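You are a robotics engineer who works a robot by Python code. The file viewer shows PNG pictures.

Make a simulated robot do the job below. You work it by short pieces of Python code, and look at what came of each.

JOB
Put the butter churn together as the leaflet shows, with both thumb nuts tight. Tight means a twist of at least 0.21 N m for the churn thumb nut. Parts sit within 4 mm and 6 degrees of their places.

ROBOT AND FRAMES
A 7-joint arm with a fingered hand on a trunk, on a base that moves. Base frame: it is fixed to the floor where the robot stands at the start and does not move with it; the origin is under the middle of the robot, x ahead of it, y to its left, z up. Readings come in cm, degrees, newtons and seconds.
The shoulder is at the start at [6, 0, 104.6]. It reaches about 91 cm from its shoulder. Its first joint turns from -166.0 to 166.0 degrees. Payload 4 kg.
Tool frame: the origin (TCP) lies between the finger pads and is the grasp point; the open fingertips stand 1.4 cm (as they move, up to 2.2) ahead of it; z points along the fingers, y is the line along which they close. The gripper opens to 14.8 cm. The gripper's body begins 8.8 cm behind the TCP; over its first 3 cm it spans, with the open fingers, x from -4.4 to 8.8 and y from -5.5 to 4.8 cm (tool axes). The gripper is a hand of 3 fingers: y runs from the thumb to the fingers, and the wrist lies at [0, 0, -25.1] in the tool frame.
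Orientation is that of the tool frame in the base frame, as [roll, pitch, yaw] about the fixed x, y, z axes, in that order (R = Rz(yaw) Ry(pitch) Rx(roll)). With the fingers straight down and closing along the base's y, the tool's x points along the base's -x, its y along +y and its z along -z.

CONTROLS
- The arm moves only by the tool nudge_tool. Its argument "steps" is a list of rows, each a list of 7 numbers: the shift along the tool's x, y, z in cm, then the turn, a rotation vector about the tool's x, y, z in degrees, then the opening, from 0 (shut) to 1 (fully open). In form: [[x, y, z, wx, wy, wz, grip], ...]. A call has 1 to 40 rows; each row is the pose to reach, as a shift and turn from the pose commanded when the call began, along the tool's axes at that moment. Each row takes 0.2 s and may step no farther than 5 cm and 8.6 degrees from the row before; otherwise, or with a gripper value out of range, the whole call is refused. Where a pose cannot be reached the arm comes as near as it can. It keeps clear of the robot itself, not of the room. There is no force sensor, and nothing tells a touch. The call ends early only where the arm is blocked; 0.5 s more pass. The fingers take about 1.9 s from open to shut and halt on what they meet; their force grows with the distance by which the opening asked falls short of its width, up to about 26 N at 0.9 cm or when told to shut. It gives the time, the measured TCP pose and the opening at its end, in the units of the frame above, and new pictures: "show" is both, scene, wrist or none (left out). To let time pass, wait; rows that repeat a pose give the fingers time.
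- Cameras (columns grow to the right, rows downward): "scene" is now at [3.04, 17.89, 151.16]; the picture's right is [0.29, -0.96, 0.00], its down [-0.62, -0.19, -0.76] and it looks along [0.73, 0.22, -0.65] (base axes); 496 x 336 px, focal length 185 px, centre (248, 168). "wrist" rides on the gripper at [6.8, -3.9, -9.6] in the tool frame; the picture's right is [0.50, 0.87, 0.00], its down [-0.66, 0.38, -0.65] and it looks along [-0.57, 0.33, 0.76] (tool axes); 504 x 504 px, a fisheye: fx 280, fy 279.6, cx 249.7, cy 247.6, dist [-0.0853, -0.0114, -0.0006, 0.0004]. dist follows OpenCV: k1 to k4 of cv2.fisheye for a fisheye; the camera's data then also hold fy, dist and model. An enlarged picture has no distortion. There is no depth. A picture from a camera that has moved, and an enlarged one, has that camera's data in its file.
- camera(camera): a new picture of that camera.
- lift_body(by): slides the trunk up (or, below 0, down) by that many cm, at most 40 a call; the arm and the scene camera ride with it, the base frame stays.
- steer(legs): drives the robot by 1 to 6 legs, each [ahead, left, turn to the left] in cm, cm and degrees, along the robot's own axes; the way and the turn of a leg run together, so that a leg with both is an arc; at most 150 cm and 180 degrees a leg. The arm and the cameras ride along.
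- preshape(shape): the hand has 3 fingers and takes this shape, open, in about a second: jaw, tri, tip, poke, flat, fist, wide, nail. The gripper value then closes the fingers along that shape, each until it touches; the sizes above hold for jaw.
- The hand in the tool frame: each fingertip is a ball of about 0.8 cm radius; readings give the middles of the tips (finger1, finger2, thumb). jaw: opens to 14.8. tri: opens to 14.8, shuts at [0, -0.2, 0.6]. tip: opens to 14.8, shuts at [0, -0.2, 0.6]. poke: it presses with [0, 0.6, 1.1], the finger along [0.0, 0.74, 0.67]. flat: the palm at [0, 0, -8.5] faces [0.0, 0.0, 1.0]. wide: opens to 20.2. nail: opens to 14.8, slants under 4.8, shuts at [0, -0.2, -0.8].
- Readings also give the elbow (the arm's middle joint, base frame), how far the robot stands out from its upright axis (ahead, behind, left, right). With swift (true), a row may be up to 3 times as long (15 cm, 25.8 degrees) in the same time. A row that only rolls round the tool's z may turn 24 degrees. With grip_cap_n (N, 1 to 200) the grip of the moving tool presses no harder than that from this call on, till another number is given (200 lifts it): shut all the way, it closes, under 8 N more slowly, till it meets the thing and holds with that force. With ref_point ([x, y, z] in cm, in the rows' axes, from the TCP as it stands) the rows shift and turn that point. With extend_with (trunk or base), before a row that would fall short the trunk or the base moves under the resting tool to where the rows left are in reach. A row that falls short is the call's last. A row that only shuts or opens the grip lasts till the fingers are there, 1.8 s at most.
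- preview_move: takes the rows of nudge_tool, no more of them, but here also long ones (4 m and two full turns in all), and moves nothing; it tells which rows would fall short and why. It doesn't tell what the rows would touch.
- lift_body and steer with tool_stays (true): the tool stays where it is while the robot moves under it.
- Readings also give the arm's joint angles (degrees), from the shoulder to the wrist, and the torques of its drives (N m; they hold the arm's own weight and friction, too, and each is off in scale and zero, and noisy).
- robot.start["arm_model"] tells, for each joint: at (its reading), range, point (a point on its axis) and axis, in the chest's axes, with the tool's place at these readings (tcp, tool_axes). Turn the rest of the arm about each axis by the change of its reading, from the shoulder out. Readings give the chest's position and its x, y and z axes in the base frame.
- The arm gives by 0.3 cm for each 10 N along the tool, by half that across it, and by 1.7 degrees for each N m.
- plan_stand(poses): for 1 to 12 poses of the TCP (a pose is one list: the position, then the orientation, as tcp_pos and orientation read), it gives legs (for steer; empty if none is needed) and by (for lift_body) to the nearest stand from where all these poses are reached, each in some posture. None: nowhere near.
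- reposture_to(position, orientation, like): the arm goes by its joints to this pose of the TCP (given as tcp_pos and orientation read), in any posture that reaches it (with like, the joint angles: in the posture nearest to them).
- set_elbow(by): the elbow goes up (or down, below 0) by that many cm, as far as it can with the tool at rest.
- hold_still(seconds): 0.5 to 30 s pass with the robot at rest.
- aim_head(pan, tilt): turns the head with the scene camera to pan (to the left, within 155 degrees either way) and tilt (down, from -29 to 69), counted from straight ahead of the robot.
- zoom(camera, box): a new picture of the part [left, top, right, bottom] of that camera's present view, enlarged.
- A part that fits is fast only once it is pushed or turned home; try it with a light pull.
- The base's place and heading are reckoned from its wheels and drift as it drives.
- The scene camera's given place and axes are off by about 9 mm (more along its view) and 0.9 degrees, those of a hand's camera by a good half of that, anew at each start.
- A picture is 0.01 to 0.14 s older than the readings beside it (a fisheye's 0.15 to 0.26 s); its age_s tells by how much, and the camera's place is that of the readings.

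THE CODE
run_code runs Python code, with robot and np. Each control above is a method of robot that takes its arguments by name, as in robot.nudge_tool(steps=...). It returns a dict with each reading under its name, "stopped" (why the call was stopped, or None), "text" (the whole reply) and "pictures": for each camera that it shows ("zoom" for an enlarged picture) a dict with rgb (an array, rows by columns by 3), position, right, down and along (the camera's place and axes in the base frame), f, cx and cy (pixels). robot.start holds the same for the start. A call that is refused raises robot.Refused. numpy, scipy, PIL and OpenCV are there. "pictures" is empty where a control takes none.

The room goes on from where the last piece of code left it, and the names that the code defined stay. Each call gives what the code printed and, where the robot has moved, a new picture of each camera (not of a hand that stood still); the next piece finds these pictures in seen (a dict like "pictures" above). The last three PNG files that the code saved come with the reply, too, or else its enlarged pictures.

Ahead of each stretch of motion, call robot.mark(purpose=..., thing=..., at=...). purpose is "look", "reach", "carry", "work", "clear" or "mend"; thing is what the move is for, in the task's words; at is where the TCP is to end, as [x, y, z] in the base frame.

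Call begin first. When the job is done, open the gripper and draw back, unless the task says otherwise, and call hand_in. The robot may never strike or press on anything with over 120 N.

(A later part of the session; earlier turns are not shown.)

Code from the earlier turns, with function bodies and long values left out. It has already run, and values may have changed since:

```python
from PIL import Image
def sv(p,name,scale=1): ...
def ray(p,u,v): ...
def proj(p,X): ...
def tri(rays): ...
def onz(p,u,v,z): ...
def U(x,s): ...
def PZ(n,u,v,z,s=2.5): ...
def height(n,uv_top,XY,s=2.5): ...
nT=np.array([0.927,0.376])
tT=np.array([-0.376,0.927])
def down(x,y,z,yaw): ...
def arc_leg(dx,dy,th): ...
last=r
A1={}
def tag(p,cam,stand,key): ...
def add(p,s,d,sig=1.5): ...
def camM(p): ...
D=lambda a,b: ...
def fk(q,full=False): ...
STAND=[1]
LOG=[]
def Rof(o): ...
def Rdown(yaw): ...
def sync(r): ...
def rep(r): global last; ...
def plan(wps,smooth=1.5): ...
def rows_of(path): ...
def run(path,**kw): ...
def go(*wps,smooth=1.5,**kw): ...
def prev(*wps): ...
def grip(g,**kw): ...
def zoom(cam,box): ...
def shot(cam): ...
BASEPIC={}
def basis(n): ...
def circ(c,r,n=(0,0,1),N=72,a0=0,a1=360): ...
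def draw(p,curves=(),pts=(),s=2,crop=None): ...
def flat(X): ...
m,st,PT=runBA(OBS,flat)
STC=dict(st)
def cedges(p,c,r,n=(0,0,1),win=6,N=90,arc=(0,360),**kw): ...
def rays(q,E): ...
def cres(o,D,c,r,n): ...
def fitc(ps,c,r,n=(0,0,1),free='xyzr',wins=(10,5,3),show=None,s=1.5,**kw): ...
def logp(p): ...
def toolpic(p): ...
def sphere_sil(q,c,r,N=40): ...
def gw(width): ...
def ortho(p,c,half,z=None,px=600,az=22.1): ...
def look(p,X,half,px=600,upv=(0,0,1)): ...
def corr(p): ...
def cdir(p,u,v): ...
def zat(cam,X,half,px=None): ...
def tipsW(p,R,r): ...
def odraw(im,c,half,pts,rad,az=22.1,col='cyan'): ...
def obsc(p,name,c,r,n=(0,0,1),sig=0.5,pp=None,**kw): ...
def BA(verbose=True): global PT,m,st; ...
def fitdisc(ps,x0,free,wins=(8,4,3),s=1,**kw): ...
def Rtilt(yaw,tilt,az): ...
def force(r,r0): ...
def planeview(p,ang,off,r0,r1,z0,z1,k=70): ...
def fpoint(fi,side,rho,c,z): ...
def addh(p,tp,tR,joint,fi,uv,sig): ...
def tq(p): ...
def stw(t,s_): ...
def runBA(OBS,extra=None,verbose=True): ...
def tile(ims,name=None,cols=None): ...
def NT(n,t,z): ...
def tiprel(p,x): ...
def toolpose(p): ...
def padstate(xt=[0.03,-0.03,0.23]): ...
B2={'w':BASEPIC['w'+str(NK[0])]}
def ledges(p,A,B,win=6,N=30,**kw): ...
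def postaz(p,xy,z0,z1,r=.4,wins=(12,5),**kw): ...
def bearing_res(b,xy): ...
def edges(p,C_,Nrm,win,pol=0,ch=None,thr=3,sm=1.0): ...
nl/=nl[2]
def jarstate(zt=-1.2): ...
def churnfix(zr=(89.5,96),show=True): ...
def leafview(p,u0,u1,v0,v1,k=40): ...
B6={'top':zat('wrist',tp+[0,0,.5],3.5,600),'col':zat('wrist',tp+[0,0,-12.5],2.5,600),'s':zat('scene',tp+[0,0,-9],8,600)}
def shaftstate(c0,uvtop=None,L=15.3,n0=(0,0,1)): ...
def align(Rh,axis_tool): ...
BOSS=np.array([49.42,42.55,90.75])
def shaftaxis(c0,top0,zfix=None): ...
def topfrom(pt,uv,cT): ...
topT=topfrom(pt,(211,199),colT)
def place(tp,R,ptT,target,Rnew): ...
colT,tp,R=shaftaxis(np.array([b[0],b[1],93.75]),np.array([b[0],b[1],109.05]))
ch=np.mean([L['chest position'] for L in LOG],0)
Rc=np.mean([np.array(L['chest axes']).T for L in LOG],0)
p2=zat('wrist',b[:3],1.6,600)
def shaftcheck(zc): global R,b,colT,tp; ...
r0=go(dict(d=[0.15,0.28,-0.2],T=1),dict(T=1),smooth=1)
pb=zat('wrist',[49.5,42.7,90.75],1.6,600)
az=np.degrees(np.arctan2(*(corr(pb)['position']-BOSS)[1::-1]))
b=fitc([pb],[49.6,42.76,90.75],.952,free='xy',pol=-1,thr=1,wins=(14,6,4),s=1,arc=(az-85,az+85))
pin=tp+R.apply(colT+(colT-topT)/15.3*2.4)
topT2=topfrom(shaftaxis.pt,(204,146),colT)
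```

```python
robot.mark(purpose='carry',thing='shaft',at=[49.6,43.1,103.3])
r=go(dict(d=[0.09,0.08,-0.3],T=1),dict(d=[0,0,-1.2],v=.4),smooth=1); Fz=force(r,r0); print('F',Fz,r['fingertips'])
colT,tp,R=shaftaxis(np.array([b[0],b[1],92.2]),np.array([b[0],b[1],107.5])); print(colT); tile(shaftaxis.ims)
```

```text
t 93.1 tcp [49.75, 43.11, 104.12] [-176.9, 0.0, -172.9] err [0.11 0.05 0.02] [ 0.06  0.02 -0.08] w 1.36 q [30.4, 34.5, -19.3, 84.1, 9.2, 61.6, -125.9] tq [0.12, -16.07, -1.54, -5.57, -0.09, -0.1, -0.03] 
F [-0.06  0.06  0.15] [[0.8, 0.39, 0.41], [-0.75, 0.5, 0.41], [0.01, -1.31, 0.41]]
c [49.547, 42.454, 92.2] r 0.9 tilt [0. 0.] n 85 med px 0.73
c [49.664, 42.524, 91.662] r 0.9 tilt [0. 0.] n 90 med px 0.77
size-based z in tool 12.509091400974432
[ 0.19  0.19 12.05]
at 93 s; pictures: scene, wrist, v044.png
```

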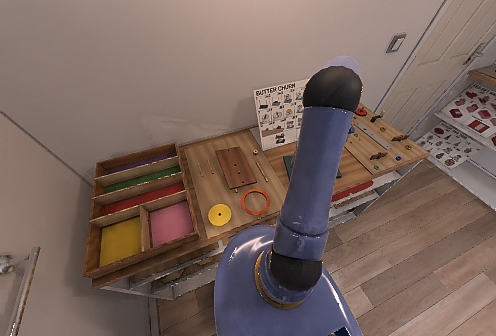

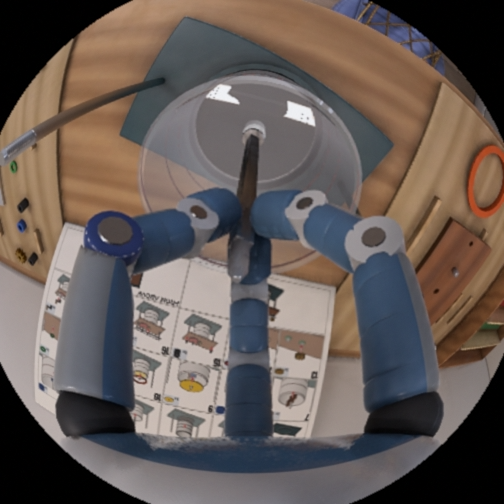

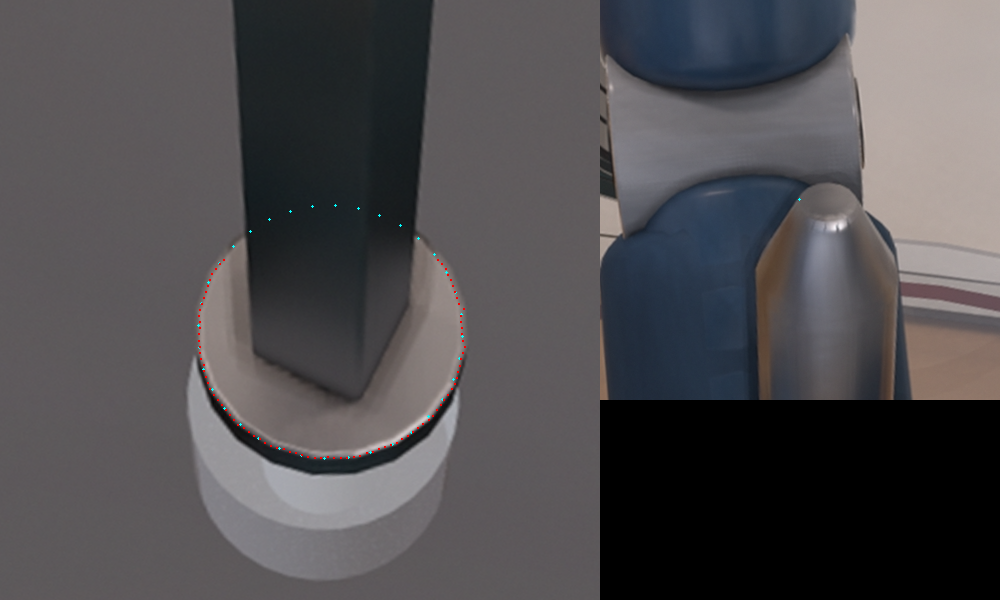

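```python
r=go(dict(d=[-0.02,0.02,-0.95],v=.4),smooth=.5); Fz=force(r,r0); print('F',Fz,r['fingertips'])
for i in range(2):
    if Fz[2]>1.5: break
    r=go(dict(d=[0,0,-0.2],v=.3),smooth=.3); Fz=force(r,r0); print('F',Fz,r['fingertips'])
colT,tp,R=shaftaxis(np.array([b[0],b[1]-.1,91.25]),np.array([b[0],b[1],106.55])); print(colT); tile(shaftaxis.ims)
```

```text
t 94.0 tcp [49.77, 42.98, 103.34] [-176.8, 0.1, -172.9] err [ 0.15 -0.1   0.19] [-0.03 -0.09 -0.08] w 1.37 q [29.4, 35.2, -20.8, 84.6, 10.5, 60.7, -126.7] tq [0.43, -14.01, -1.14, -5.21, -0.02, 0.03, -0.03] 
F [ 0.   -0.19  2.76] [[0.79, 0.41, 0.27], [-0.75, 0.5, 0.41], [0.01, -1.31, 0.41]]
c [49.698, 42.485, 91.25] r 0.9 tilt [0.   0.37] n 90 med px 0.78
c [49.73, 42.502, 91.11] r 0.9 tilt [0.   0.37] n 90 med px 0.92
size-based z in tool 12.367556212090392
[ 0.27  0.12 12.05]
at 94 s; pictures: scene, wrist, v045.png
```

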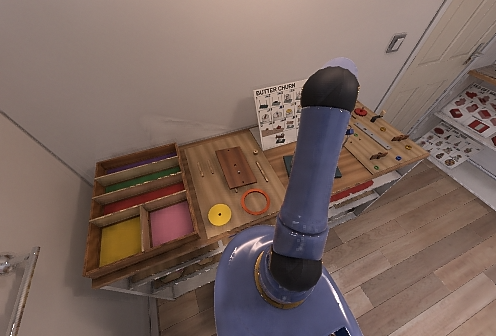

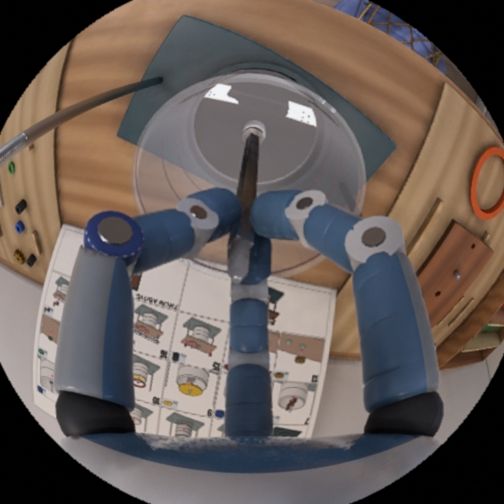

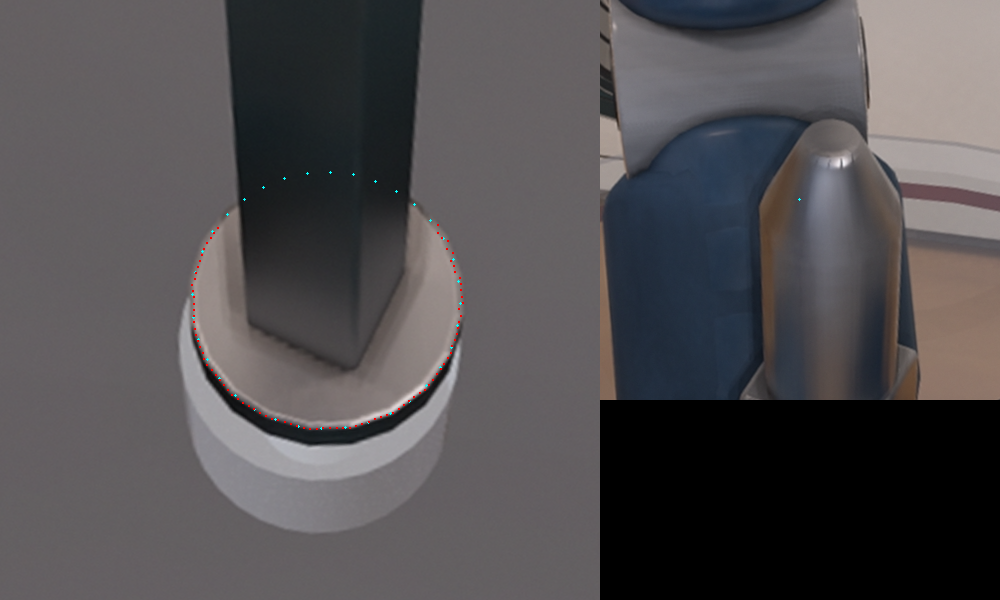

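```python
robot.mark(purpose='clear',thing='shaft',at=[49.6,43,111])
r=go(dict(d=[-0.1,0,0.08],T=1),dict(g=0.1,T=2),dict(g=0.3,T=2),dict(d=[0,0,7.5],R=Rdown(-172.8),v=2.5),smooth=1)
B7={}
B7['col']=p=zat('wrist',[49.5,42.6,91.4],2,600); B7['top']=zat('wrist',[49.5,42.6,105.5],2.5,600)
az=np.degrees(np.arctan2(*(corr(p)['position']-BOSS)[1::-1]))
tile([B7['col'],draw(B7['top'],[np.array([[49.5,42.6,z] for z in np.arange(103,107.1,.5)])],s=1),zat('scene',[49.5,42.6,99],11,600)])
```

```text
t 97.2 tcp [49.5, 43.43, 111.12] [-179.9, 0.0, -172.8] err [-0.02  0.35  0.39] [-0.1  -0.01 -0.  ] w 4.44 q [31.7, 31.6, -20.0, 75.8, 10.8, 74.3, -127.0] tq [0.43, -15.21, -1.09, -6.12, 0.05, 0.06, -0.05]
at 97 s; pictures: scene, wrist, v046.png
```

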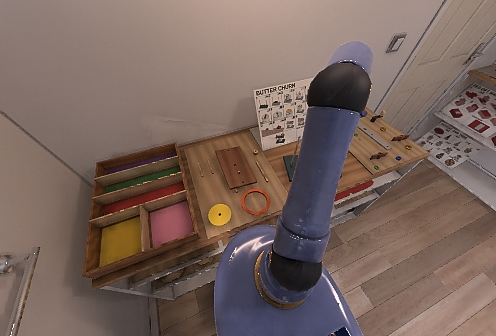

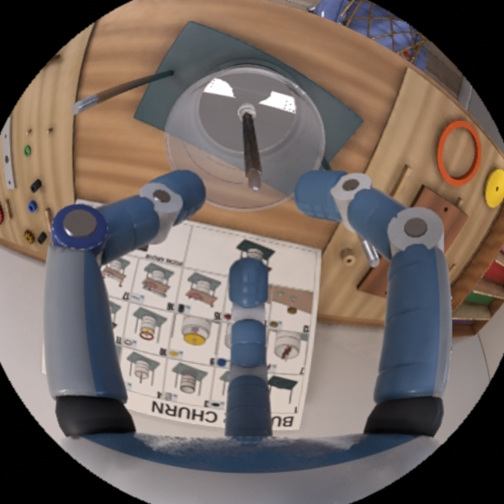

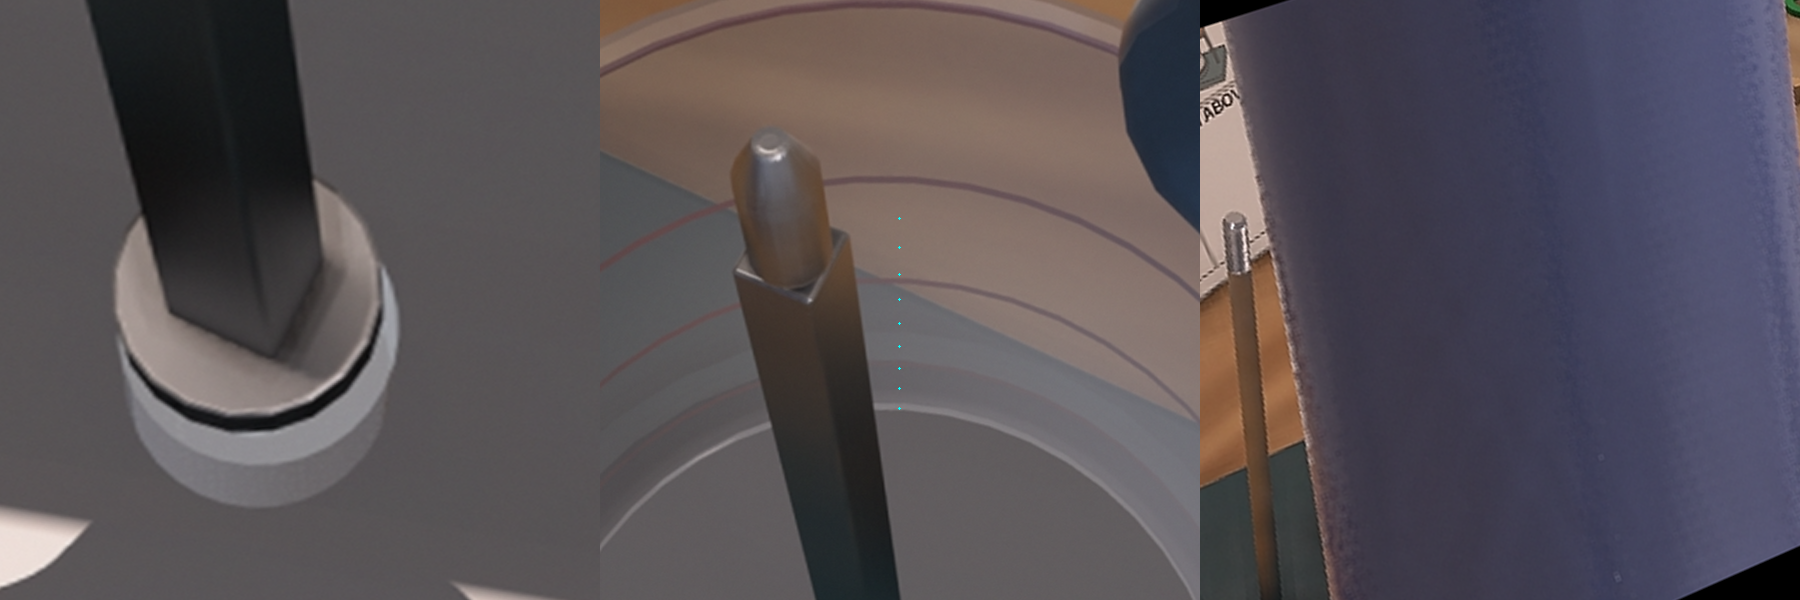

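```python
im=Image.fromarray(B6['s']['rgb']).crop((250,340,350,460)).resize((500,600),Image.BICUBIC)
qc=corr(B7['col']); qt=corr(B7['top'])
bb=fitc([B7['col']],onz(qc,258,325,90.75),.952,free='xy',pol=-1,thr=1,wins=(10,6,4),s=1,arc=(az-60,az+100))
print('collar',onz(qc,248,285,91.6),'top',onz(qt,169,143,107.0),'sq',onz(qt,192,252,104.7))
o,d1=ray(qt,134,272); _,d2=ray(qt,250,235); print('dist from diag',1.11/np.linalg.norm(d1-d2)*np.linalg.norm(np.cross((d1+d2)/2,[np.cos(np.radians(51+90)),np.sin(np.radians(51+90)),0])), np.linalg.norm(onz(qt,192,252,104.7)-o))
tile([im]+fitc.ims)
```

```text
c [49.314, 42.818, 90.75] r 0.952 tilt [0. 0.] n 90 med px 0.22
collar [49.36 42.92 91.6 ] top [ 49.51  43.81 107.  ] sq [ 49.69  43.85 104.7 ]
dist from diag 18.168804589233865 17.7271422402298
at 97 s; pictures: v047.png
```

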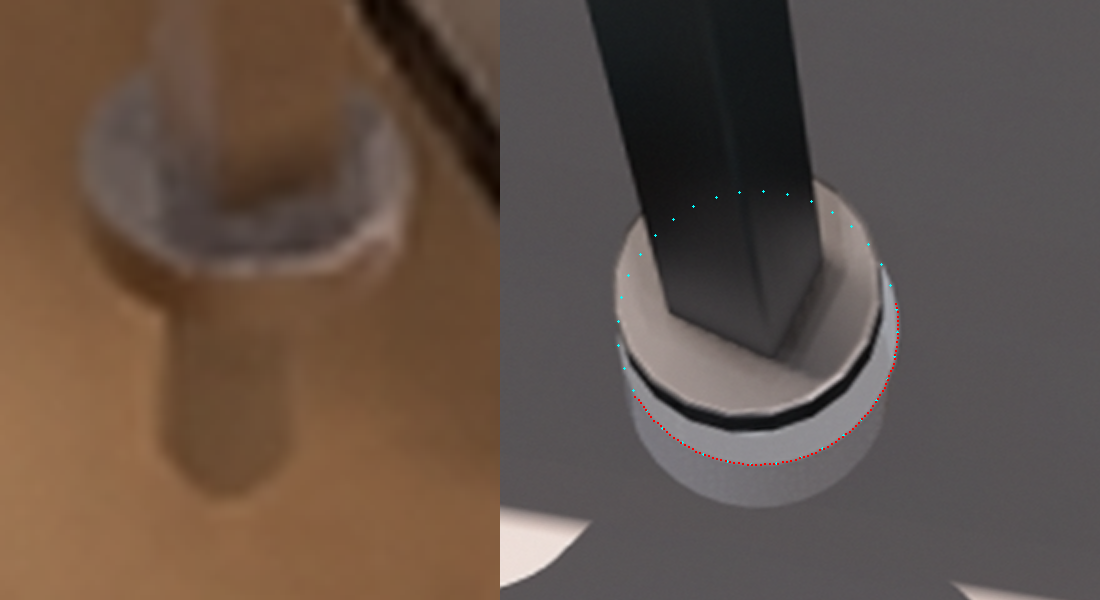

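```python
for k in ['pad1','pad2','blue1','blue2','green1','green2','nut1','nut2','br1','br4','pin','geartop','yel','gas','lidc','tabFR','ltFL']: print(k,round(PT[k][:2]@nT,1),round(PT[k][:2]@tT,1),round(PT[k][2],2),end=' | ')
print()
q=corr(A1['wl'])
for nm,uv,zs in [('table edge',(480,175),(86.3,84)),('shelf a',(600,195),(60,65)),('shelf b',(650,180),(35,40)),('bottom',(870,235),(0,5,10))]:
    print(nm,[(z,round(onz(q,U(uv[0],2.5),U(uv[1],2.5),z)[:2]@nT,1)) for z in zs])
q=corr(A1['w']); ch1=np.array([-9.81,51.57])@nT
for uv in [(300,78),(318,84),(285,68),(335,85),(349,92)]: print('base',[(z,round(onz(q,*uv,z)[:2]@nT-ch1,1)) for z in (10,25,40)])
tile([Image.fromarray(A1['w']['rgb']).crop((230,0,430,170)).resize((800,680),Image.BICUBIC),Image.fromarray(B2['w']['rgb']).crop((370,10,504,180)).resize((536,680),Image.BICUBIC)])
```

```text
pad1 54.7 -14.3 89.93 | pad2 60.4 -35.6 90.01 | blue1 50.2 -23.5 88.06 | blue2 84.1 -15.6 88.31 | green1 49.8 -8.8 87.29 | green2 72.5 -16.0 87.31 | nut1 53.9 -34.4 88.41 | nut2 70.0 -33.3 88.36 | br1 58.3 -24.6 87.79 | br4 79.3 -23.1 87.79 | pin 93.1 -19.6 87.92 | geartop 88.2 -33.3 91.43 | yel 53.6 69.8 88.37 | gas 53.9 54.1 88.05 | lidc 74.9 55.9 89.0 | tabFR 46.3 -43.3 86.65 | ltFL 46.6 76.7 86.88 | 
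table edge [(86.3, np.float64(45.3)), (84, np.float64(45.7))]
shelf a [(60, np.float64(47.6)), (65, np.float64(46.9))]
shelf b [(35, np.float64(48.5)), (40, np.float64(48.0))]
bottom [(0, np.float64(45.7)), (5, np.float64(45.4)), (10, np.float64(45.1))]
base [(10, np.float64(24.8)), (25, np.float64(25.1)), (40, np.float64(25.4))]
base [(10, np.float64(22.6)), (25, np.float64(23.2)), (40, np.float64(23.8))]
base [(10, np.float64(24.2)), (25, np.float64(24.6)), (40, np.float64(25.0))]
base [(10, np.float64(18.2)), (25, np.float64(19.3)), (40, np.float64(20.4))]
base [(10, np.float64(16.8)), (25, np.float64(18.1)), (40, np.float64(19.4))]
at 97 s; pictures: v048.png
```

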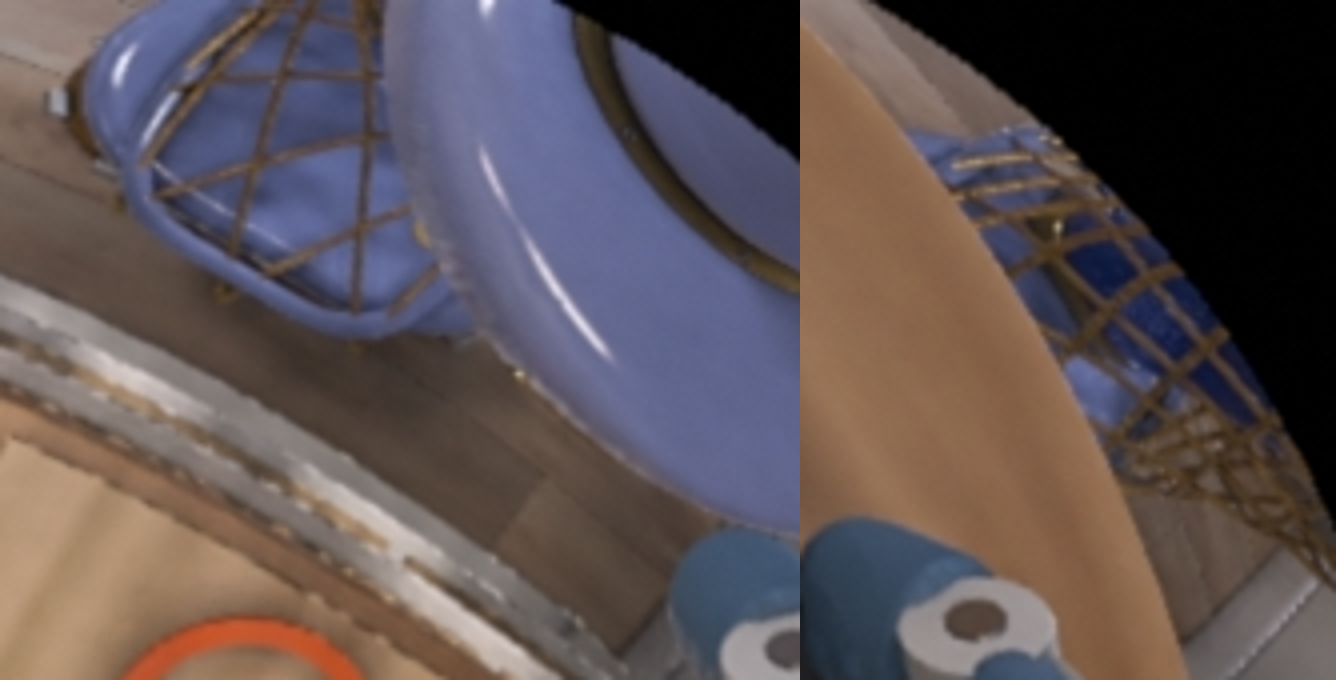

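```python
robot.mark(purpose='reach',thing='first paddle',at=[56,7,100])
r=go(dict(d=[-2.5,-1,4],v=2.5),smooth=1.5)
r=robot.steer(legs=[[0.5,-46.3,0]]); STAND[0]=3; STC[3]=np.zeros(3); sync(r); rep(r); print(r['robot x, y, heading'],r['chest position'],np.array(r['chest position'][:2])@nT,np.array(r['chest position'][:2])@tT)
D1={}
D1['wr']=zat('wrist',NT(60,-22,88),19,1000); D1['sc']=zat('scene',[49.4,42.6,98],15,800); D1['sr']=zat('scene',NT(70,-22,88),25,900)
tile([D1['wr']]); tile([D1['sc'],D1['sr']])
```

```text
t 98.4 tcp [47.07, 42.09, 114.93] [180.0, 0.0, -172.8] err [0.05 0.01 0.2 ] [-0. -0.  0.] w 4.44 q [33.3, 27.6, -20.6, 75.6, 9.6, 78.4, -128.8] tq [0.13, -14.21, -1.13, -6.29, -0.08, 0.08, 0.0] 
t 101.8 tcp [64.65, -1.16, 114.78] [180.0, 0.1, -173.2] err [0. 0. 0.] [0. 0. 0.] w 4.44 q [33.3, 27.6, -20.6, 75.6, 9.6, 78.4, -128.8] tq [-0.14, -14.56, -1.31, -5.75, -0.09, -0.08, 0.01] 
[13.25, 18.21, 21.4] [13.24, 18.37, 114.62] 19.180600000000002 12.05075
at 102 s; pictures: scene, wrist, v049.png, v050.png
```

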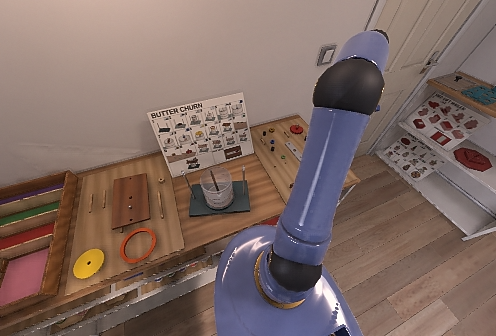

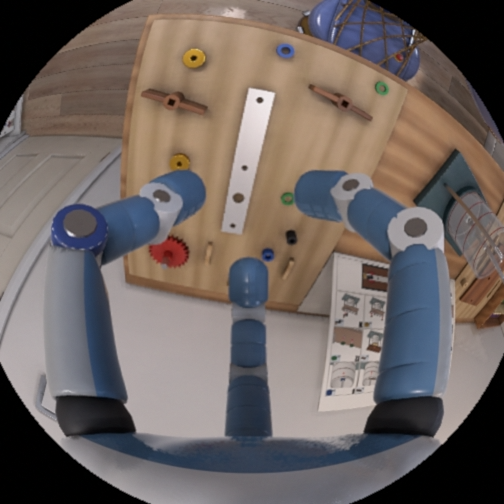

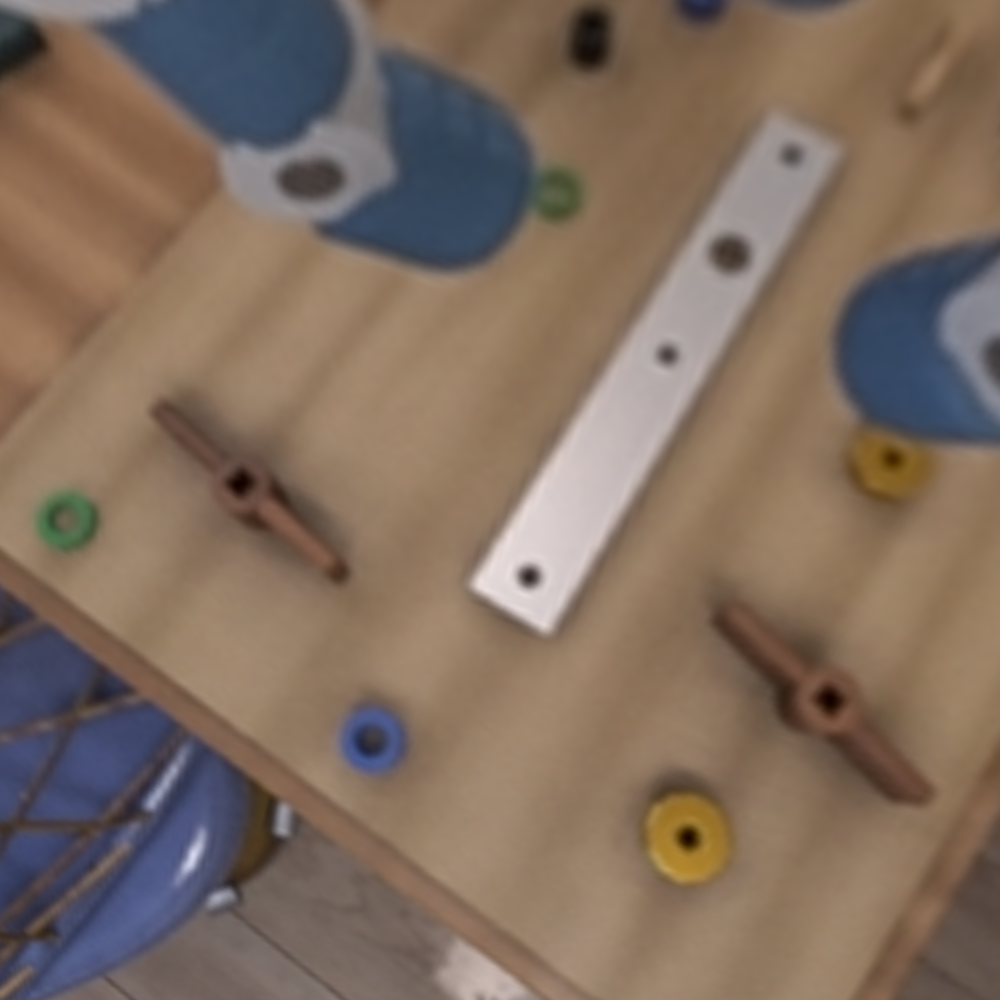

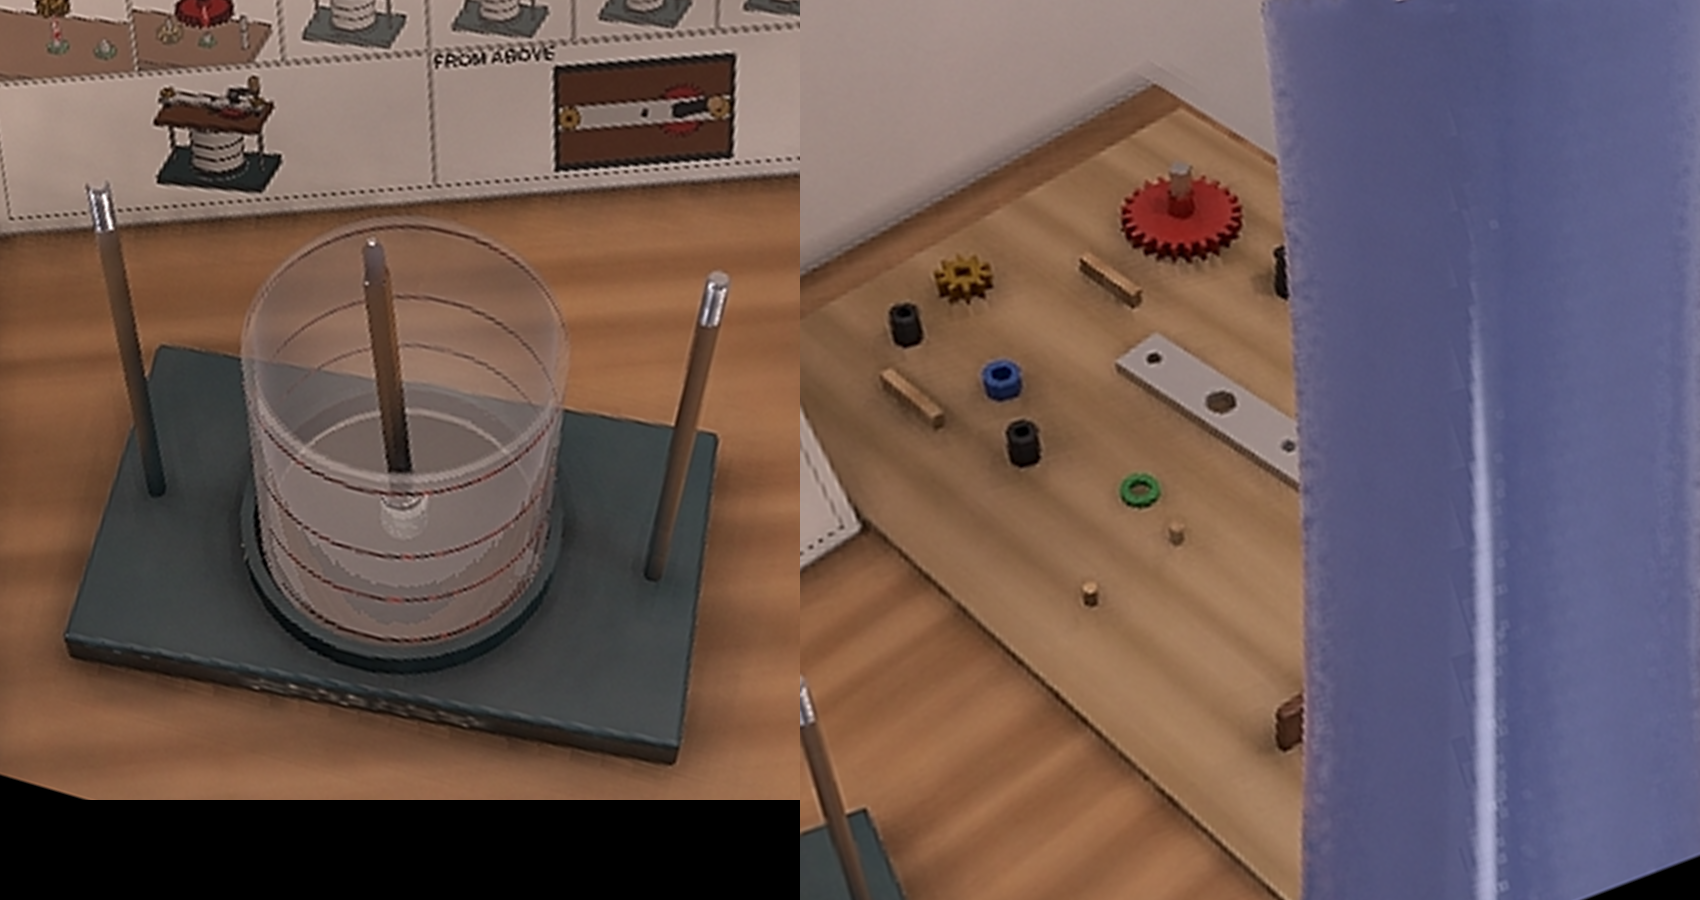

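```python
add(D1['wr'],1,dict(green1=(67,519),pad1=(242,484),blue1=(372,739),br1=(529,576),br2=(667,355),br3=(730,254),br4=(792,154),nut1=(689,837),pad2=(829,698),nut2=(892,458)),2)
add(D1['sc'],1,dict(pLtop=(98,187),pRtop=(718,278),bFR=(677,747),bBR=(719,436),bBL=(160,346)),2)
add(D1['sr'],1,dict(br4=(354,357),br3=(421,401),br2=(489,445),green2=(340,488),blue2=(202,373),blk1=(223,428),blk2=(105,311),pin=(165,271),geartop=(380,169),leafBR=(61,531)),2)
BA(False); print(STC[3])
D1['sl']=zat('scene',NT(64,60,88),20,900)
obsc(D1['sl'],'gas',PT['gas'],6.11,ch=(1,-1,0),pol=-1,wins=(10,5,3),sig=.4)
obsc(D1['sl'],'yel',PT['yel'],4.62,ch=(0,1,-1),pol=-1,wins=(10,5,3),sig=1)
for k in ['lid1','lid2']: obsc(D1['sl'],k,PT[k],.5,nl,pol=1,wins=(8,4),sig=1)
BA()
for k in ['pad1','pad2','blue1','blue2','green1','green2','blk1','blk2','nut1','nut2','br1','br4','pin','geartop','yel','gas','lidc','ring','pLtop','pRtop','trayFR','ltFL']: print(k,PT[k],end=' | ')
V={k:zat('wrist',PT[k],h,px) for k,h,px in [('pad1',5.5,700),('pad2',5.5,700),('blue1',2,350),('green1',2,350),('nut1',2,350),('blk1',2,350)]}
tile([V['pad1'],V['pad2']]); tile([V[k] for k in ['blue1','green1','nut1','blk1']])
```

```text
[ 0.  0. -0.]
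c [29.578, 70.292, 88.056] r 6.12 tilt [0. 0.] n 90 med px 0.26
c [23.325, 84.727, 88.372] r 4.607 tilt [0. 0.] n 79 med px 0.2
c [38.486, 75.944, 89.017] r 0.466 tilt [ 2.41 -6.38] n 90 med px 0.23
c [57.936, 83.902, 89.007] r 0.454 tilt [ 2.41 -6.38] n 90 med px 0.23
mount [[-0.51  0.61  0.29  0.02 -0.14 -0.69]
 [-0.07  0.52  0.31 -0.01  0.33 -0.45]] 
sd [0.12 0.12 0.12 0.1  0.09 0.08 0.03 0.07 0.08 0.08 0.08 0.09] joints [ 7.83  0.86 -2.    4.49  4.7  -8.3 ] [0.05 0.07 0.05 0.39 0.72 0.63]
stands  [[-0.05 -0.01 -0.17]
 [-0.08 -0.09 -0.05]
 [-0.09 -0.05  0.07]
 [ 0.    0.    0.  ]] cam in tool [ 6.25 -3.69 -9.68]
rms 0.5898395309518534 [('ltBL', 's2', 1.5), ('yel', 's1', 1.5), ('ltFR', 's2', 1.5), ('lidB', 's0', 1.5)] hand [ 0.   -0.11 -0.06 -0.02  0.04 -0.03 -0.31 -0.21 -0.25  0.07  0.4  -0.01 -0.05  0.06 -0.07 -0.1   0.26 -0.27  0.03  0.21  0.16 -0.17 -0.12  0.17
  0.19  0.04]
pad1 [56.01  7.23 89.91] | pad2 [ 69.45 -10.23  89.94] | blue1 [55.3  -2.94 88.06] | blue2 [83.57 17.19 88.4 ] | green1 [49.39 10.51 87.27] | green2 [73.09 12.45 87.34] | blk1 [77.76 17.56 89.4 ] | blk2 [89.39 21.27 89.66] | nut1 [ 62.98 -11.65  88.33] | nut2 [77.34 -4.48 88.39] | br1 [63.25 -0.92 87.75] | br4 [82.23  8.39 87.75] | pin [93.5  16.83 87.98] | geartop [94.15  2.38 91.43] | yel [23.28 84.73 88.37] | gas [29.53 70.29 88.06] | lidc [48.19 79.93 89.01] | ring [49.33 42.56 89.65] | pLtop [ 48.22  52.97 108.03] | pRtop [ 50.47  32.09 108.05] | trayFR [ 60.18 -21.22  86.87] | ltFL [14.15 88.5  86.87] |
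at 102 s; pictures: v051.png, v052.png
```

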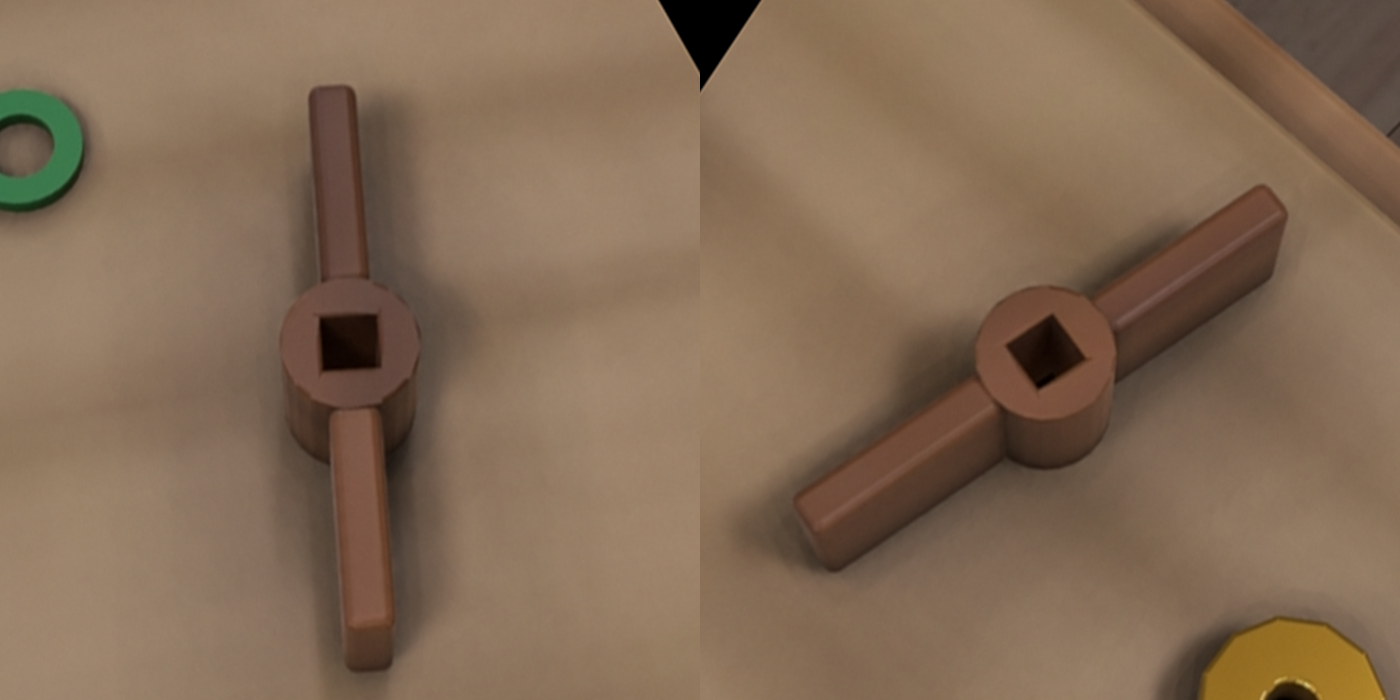

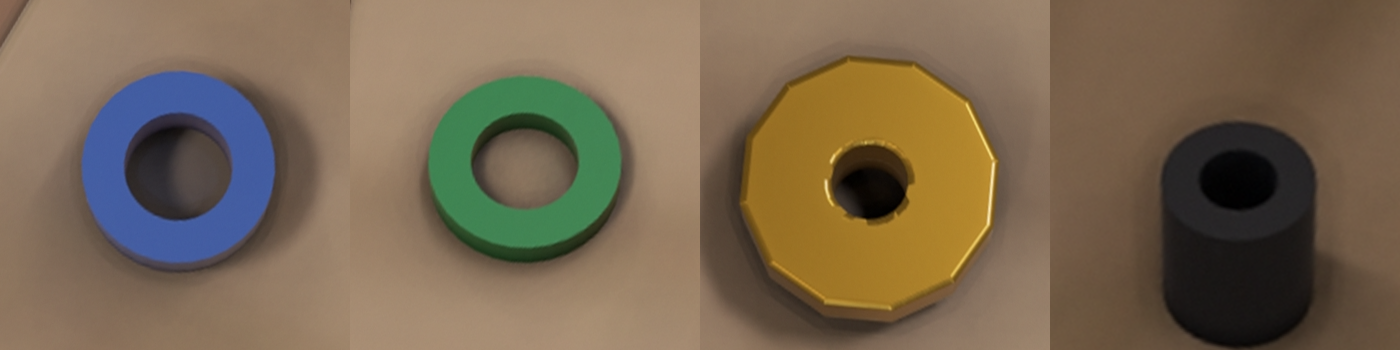

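```python
def ang(a,b): return np.degrees(np.arctan2(b[1]-a[1],b[0]-a[0]))
q=corr(V['pad1']); a_=onz(q,332,88,89.75); b_=onz(q,369,625,89.75); TH1=ang(b_,a_); print(TH1,np.linalg.norm(a_-b_))
q=corr(V['pad2']); a_=onz(q,576,198,89.75); b_=onz(q,106,515,89.75); TH2=ang(a_,b_); print(TH2,np.linalg.norm(a_-b_))
h1=fitc([V['pad1']],PT['pad1'],1.1,free='xyr',wins=(8,4),thr=.7)
for k,r_,ch in [('blue1',1.1,(1,0,-1)),('green1',1.1,(1,-1,0))]:
    x=fitc([V[k]],PT[k],r_,free='xyr',wins=(8,4),ch=ch,pol=1,arc=(0,360)); x=fitc([V[k]],x[:3],.62,free='r',wins=(8,4))
SHT,e=tri([ray(corr(D1['sc']),372,243),ray(corr(B7['top']),169,143)]); print('shaft tip',SHT,e)
OFF=np.array([0.0,0.0,0.0])
psi=TH1-360; P1=h1[:3]
robot.mark(purpose='reach',thing='first paddle',at=[P1[0],P1[1],93])
r=go(dict(p=[P1[0]+1,P1[1]-1,101],R=Rdown(psi+8),g=0.3),dict(p=[P1[0],P1[1],93.2],R=Rdown(psi),v=3),smooth=2); print(r['fingertips'])
p=zat('wrist',P1,5.5,800); h1=fitc([p],P1,1.1,free='xy',wins=(16,8,4),thr=.7,s=1); tp,R=toolpose(p); print(tp,R.as_euler('xyz',degrees=True)); tile(fitc.ims)
```

```text
106.5049682965172 9.095550718743343
101.9289468957779 9.098649352462726
c [55.964, 7.348, 89.912] r 1.09 tilt [0. 0.] n 88 med px 0.61
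c [55.25, -2.853, 88.058] r 1.104 tilt [0. 0.] n 90 med px 0.04
c [55.25, -2.853, 88.058] r 0.619 tilt [0. 0.] n 90 med px 0.0
c [49.386, 10.513, 87.27] r 1.107 tilt [0. 0.] n 47 med px 0.33
c [49.386, 10.513, 87.27] r 0.594 tilt [0. 0.] n 42 med px 0.17
shaft tip [ 49.29  43.62 107.2 ] [0.09462029855712745, 0.09462029855713158]
t 105.3 tcp [56.11, 7.16, 93.32] [179.9, 0.3, 106.6] err [ 0.15 -0.19  0.12] [-0.26 -0.18  0.1 ] w 4.44 q [16.2, 29.5, -29.7, 119.4, 23.9, 36.6, -57.1] tq [0.18, -12.35, -1.93, -4.11, -0.05, 0.1, -0.03] 
[[2.64, 1.53, 0.55], [-2.61, 1.44, 0.55], [0.02, -3.08, 0.62]]
c [55.951, 7.11, 89.912] r 1.1 tilt [0. 0.] n 88 med px 0.63
[56.1   7.15 93.22] [179.96   0.36 106.56]
at 105 s; pictures: scene, wrist, v053.png
```

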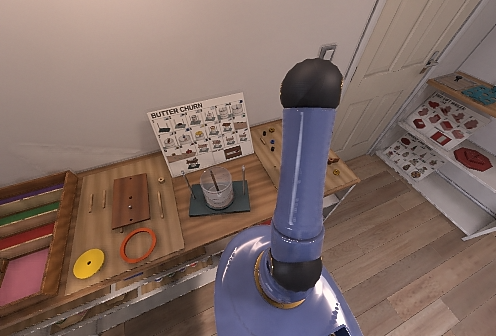

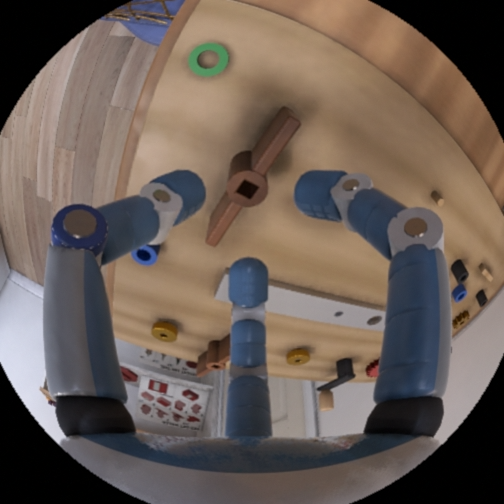

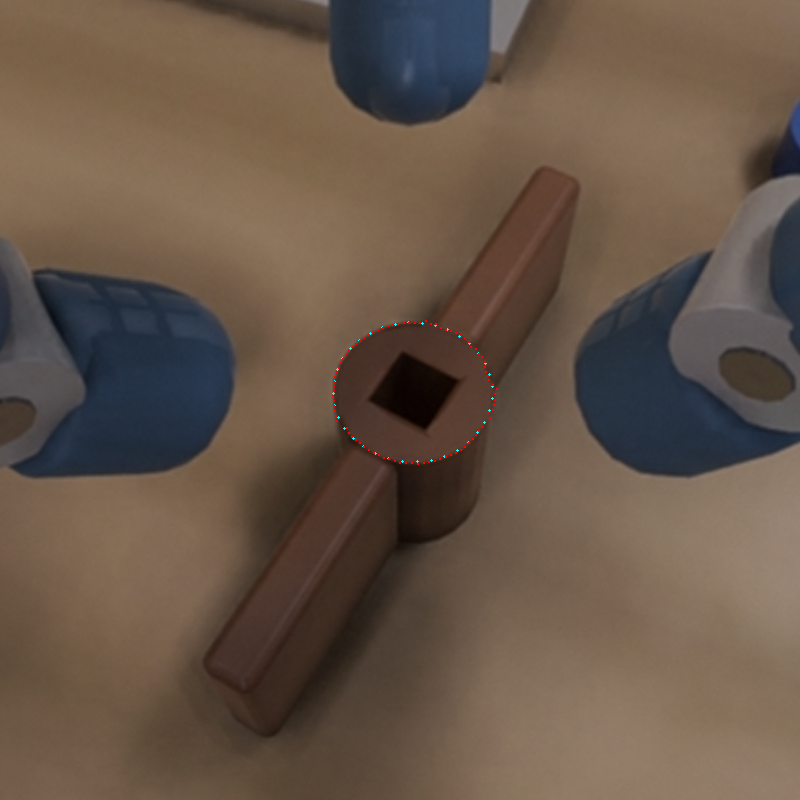

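```python
def moveto(tp,R,ptT,target,Rnew=None):
    return place(tp,R,ptT,target,Rnew if Rnew is not None else R)
pn,Rc=moveto(tp,R,[0,-0.4,-0.55],h1[:3],Rdown(106.5))
robot.mark(purpose='reach',thing='first paddle',at=pn.round(1).tolist())
r0=go(dict(p=pn+[0,0,2.2],R=Rc,g=0.32,v=1.5),dict(p=pn,v=1.2),smooth=1)
r=grip(0.0,grip_cap_n=8); print('F',force(r,r0))
robot.mark(purpose='carry',thing='first paddle',at=(pn+[0,0,4]).round(1).tolist())
r=go(dict(d=[0,0,1],v=.8),dict(d=[0,0,3],v=2),smooth=1); print('F',force(r,r0),r['fingertips'])
def held(cT,r_,half=2.0,free='xyzab',px=600,wins=(30,14,7,4),**kw):
    L=last; X=np.array(L['tcp_pos'])+Rof(L['orientation']).apply(cT); p=zat('wrist',X,half,px); tp,R=toolpose(p); n=R.apply([0,0,-1.])
    x=fitc([p],tp+R.apply(cT),r_,n,free='xy',wins=wins[:2],s=1,**kw)
    x=fitc([p],x[:3],r_,n,free=free,wins=wins[2:],s=1,**kw); held.p=p; held.ims=fitc.ims
    c=R.inv().apply(x[:3]-tp); a=R.inv().apply([x[4],x[5],1]); a/=np.linalg.norm(a); print('in tool',c,'axis',np.degrees(a[:2])); return c,a,tp,R
cT,aT,tp,R=held([0,-.4,-.55],1.09,thr=.7)
p=zat('wrist',tp,5.5,800); tile(held.ims+[p]); PW=p
```

```text
t 106.6 tcp [56.29, 7.32, 89.14] [179.8, -0.2, 106.5] err [ 0.1  -0.1  -0.21] [-0.09 -0.27  0.05] w 4.72 q [20.4, 35.0, -24.9, 119.3, 28.2, 31.4, -60.8] tq [-0.11, -12.92, -1.38, -3.27, 0.11, -0.05, -0.01] 
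t 108.8 tcp [56.19, 7.16, 89.13] [179.8, -0.2, 106.5] err [-0.   -0.26 -0.22] [-0.09 -0.27  0.05] w 2.02 q [20.6, 34.9, -24.8, 119.5, 28.3, 31.2, -61.1] tq [-0.05, -13.0, -1.83, -3.59, -0.03, 0.03, 0.03] 
tips [[1.14, 0.85, 0.64], [-1.34, 0.83, 0.47], [-0.04, -1.96, 0.59]]
F [ 0.64  0.44 -1.72]
t 110.1 tcp [56.3, 7.13, 93.38] [-179.8, -0.3, 106.7] err [ 0.11 -0.29  0.03] [-0.11  0.14  0.25] w 2.1 q [17.1, 29.8, -28.9, 118.6, 23.4, 37.5, -56.8] tq [0.22, -11.71, -1.84, -4.26, 0.05, 0.12, 0.02] 
F [ 0.31  0.3  -1.09] [[1.14, 0.85, 0.64], [-1.34, 0.83, 0.47], [-0.04, -1.99, 0.53]]
c [56.008, 7.11, 93.811] r 1.09 tilt [ 0.25 -0.27] n 58 med px 4.84
c [56.018, 7.083, 93.775] r 1.09 tilt [-0.43 -2.11] n 29 med px 0.89
in tool [ 0.11 -0.4  -0.51] axis [-1.57 -1.18]
at 110 s; pictures: scene, wrist, v054.png
```

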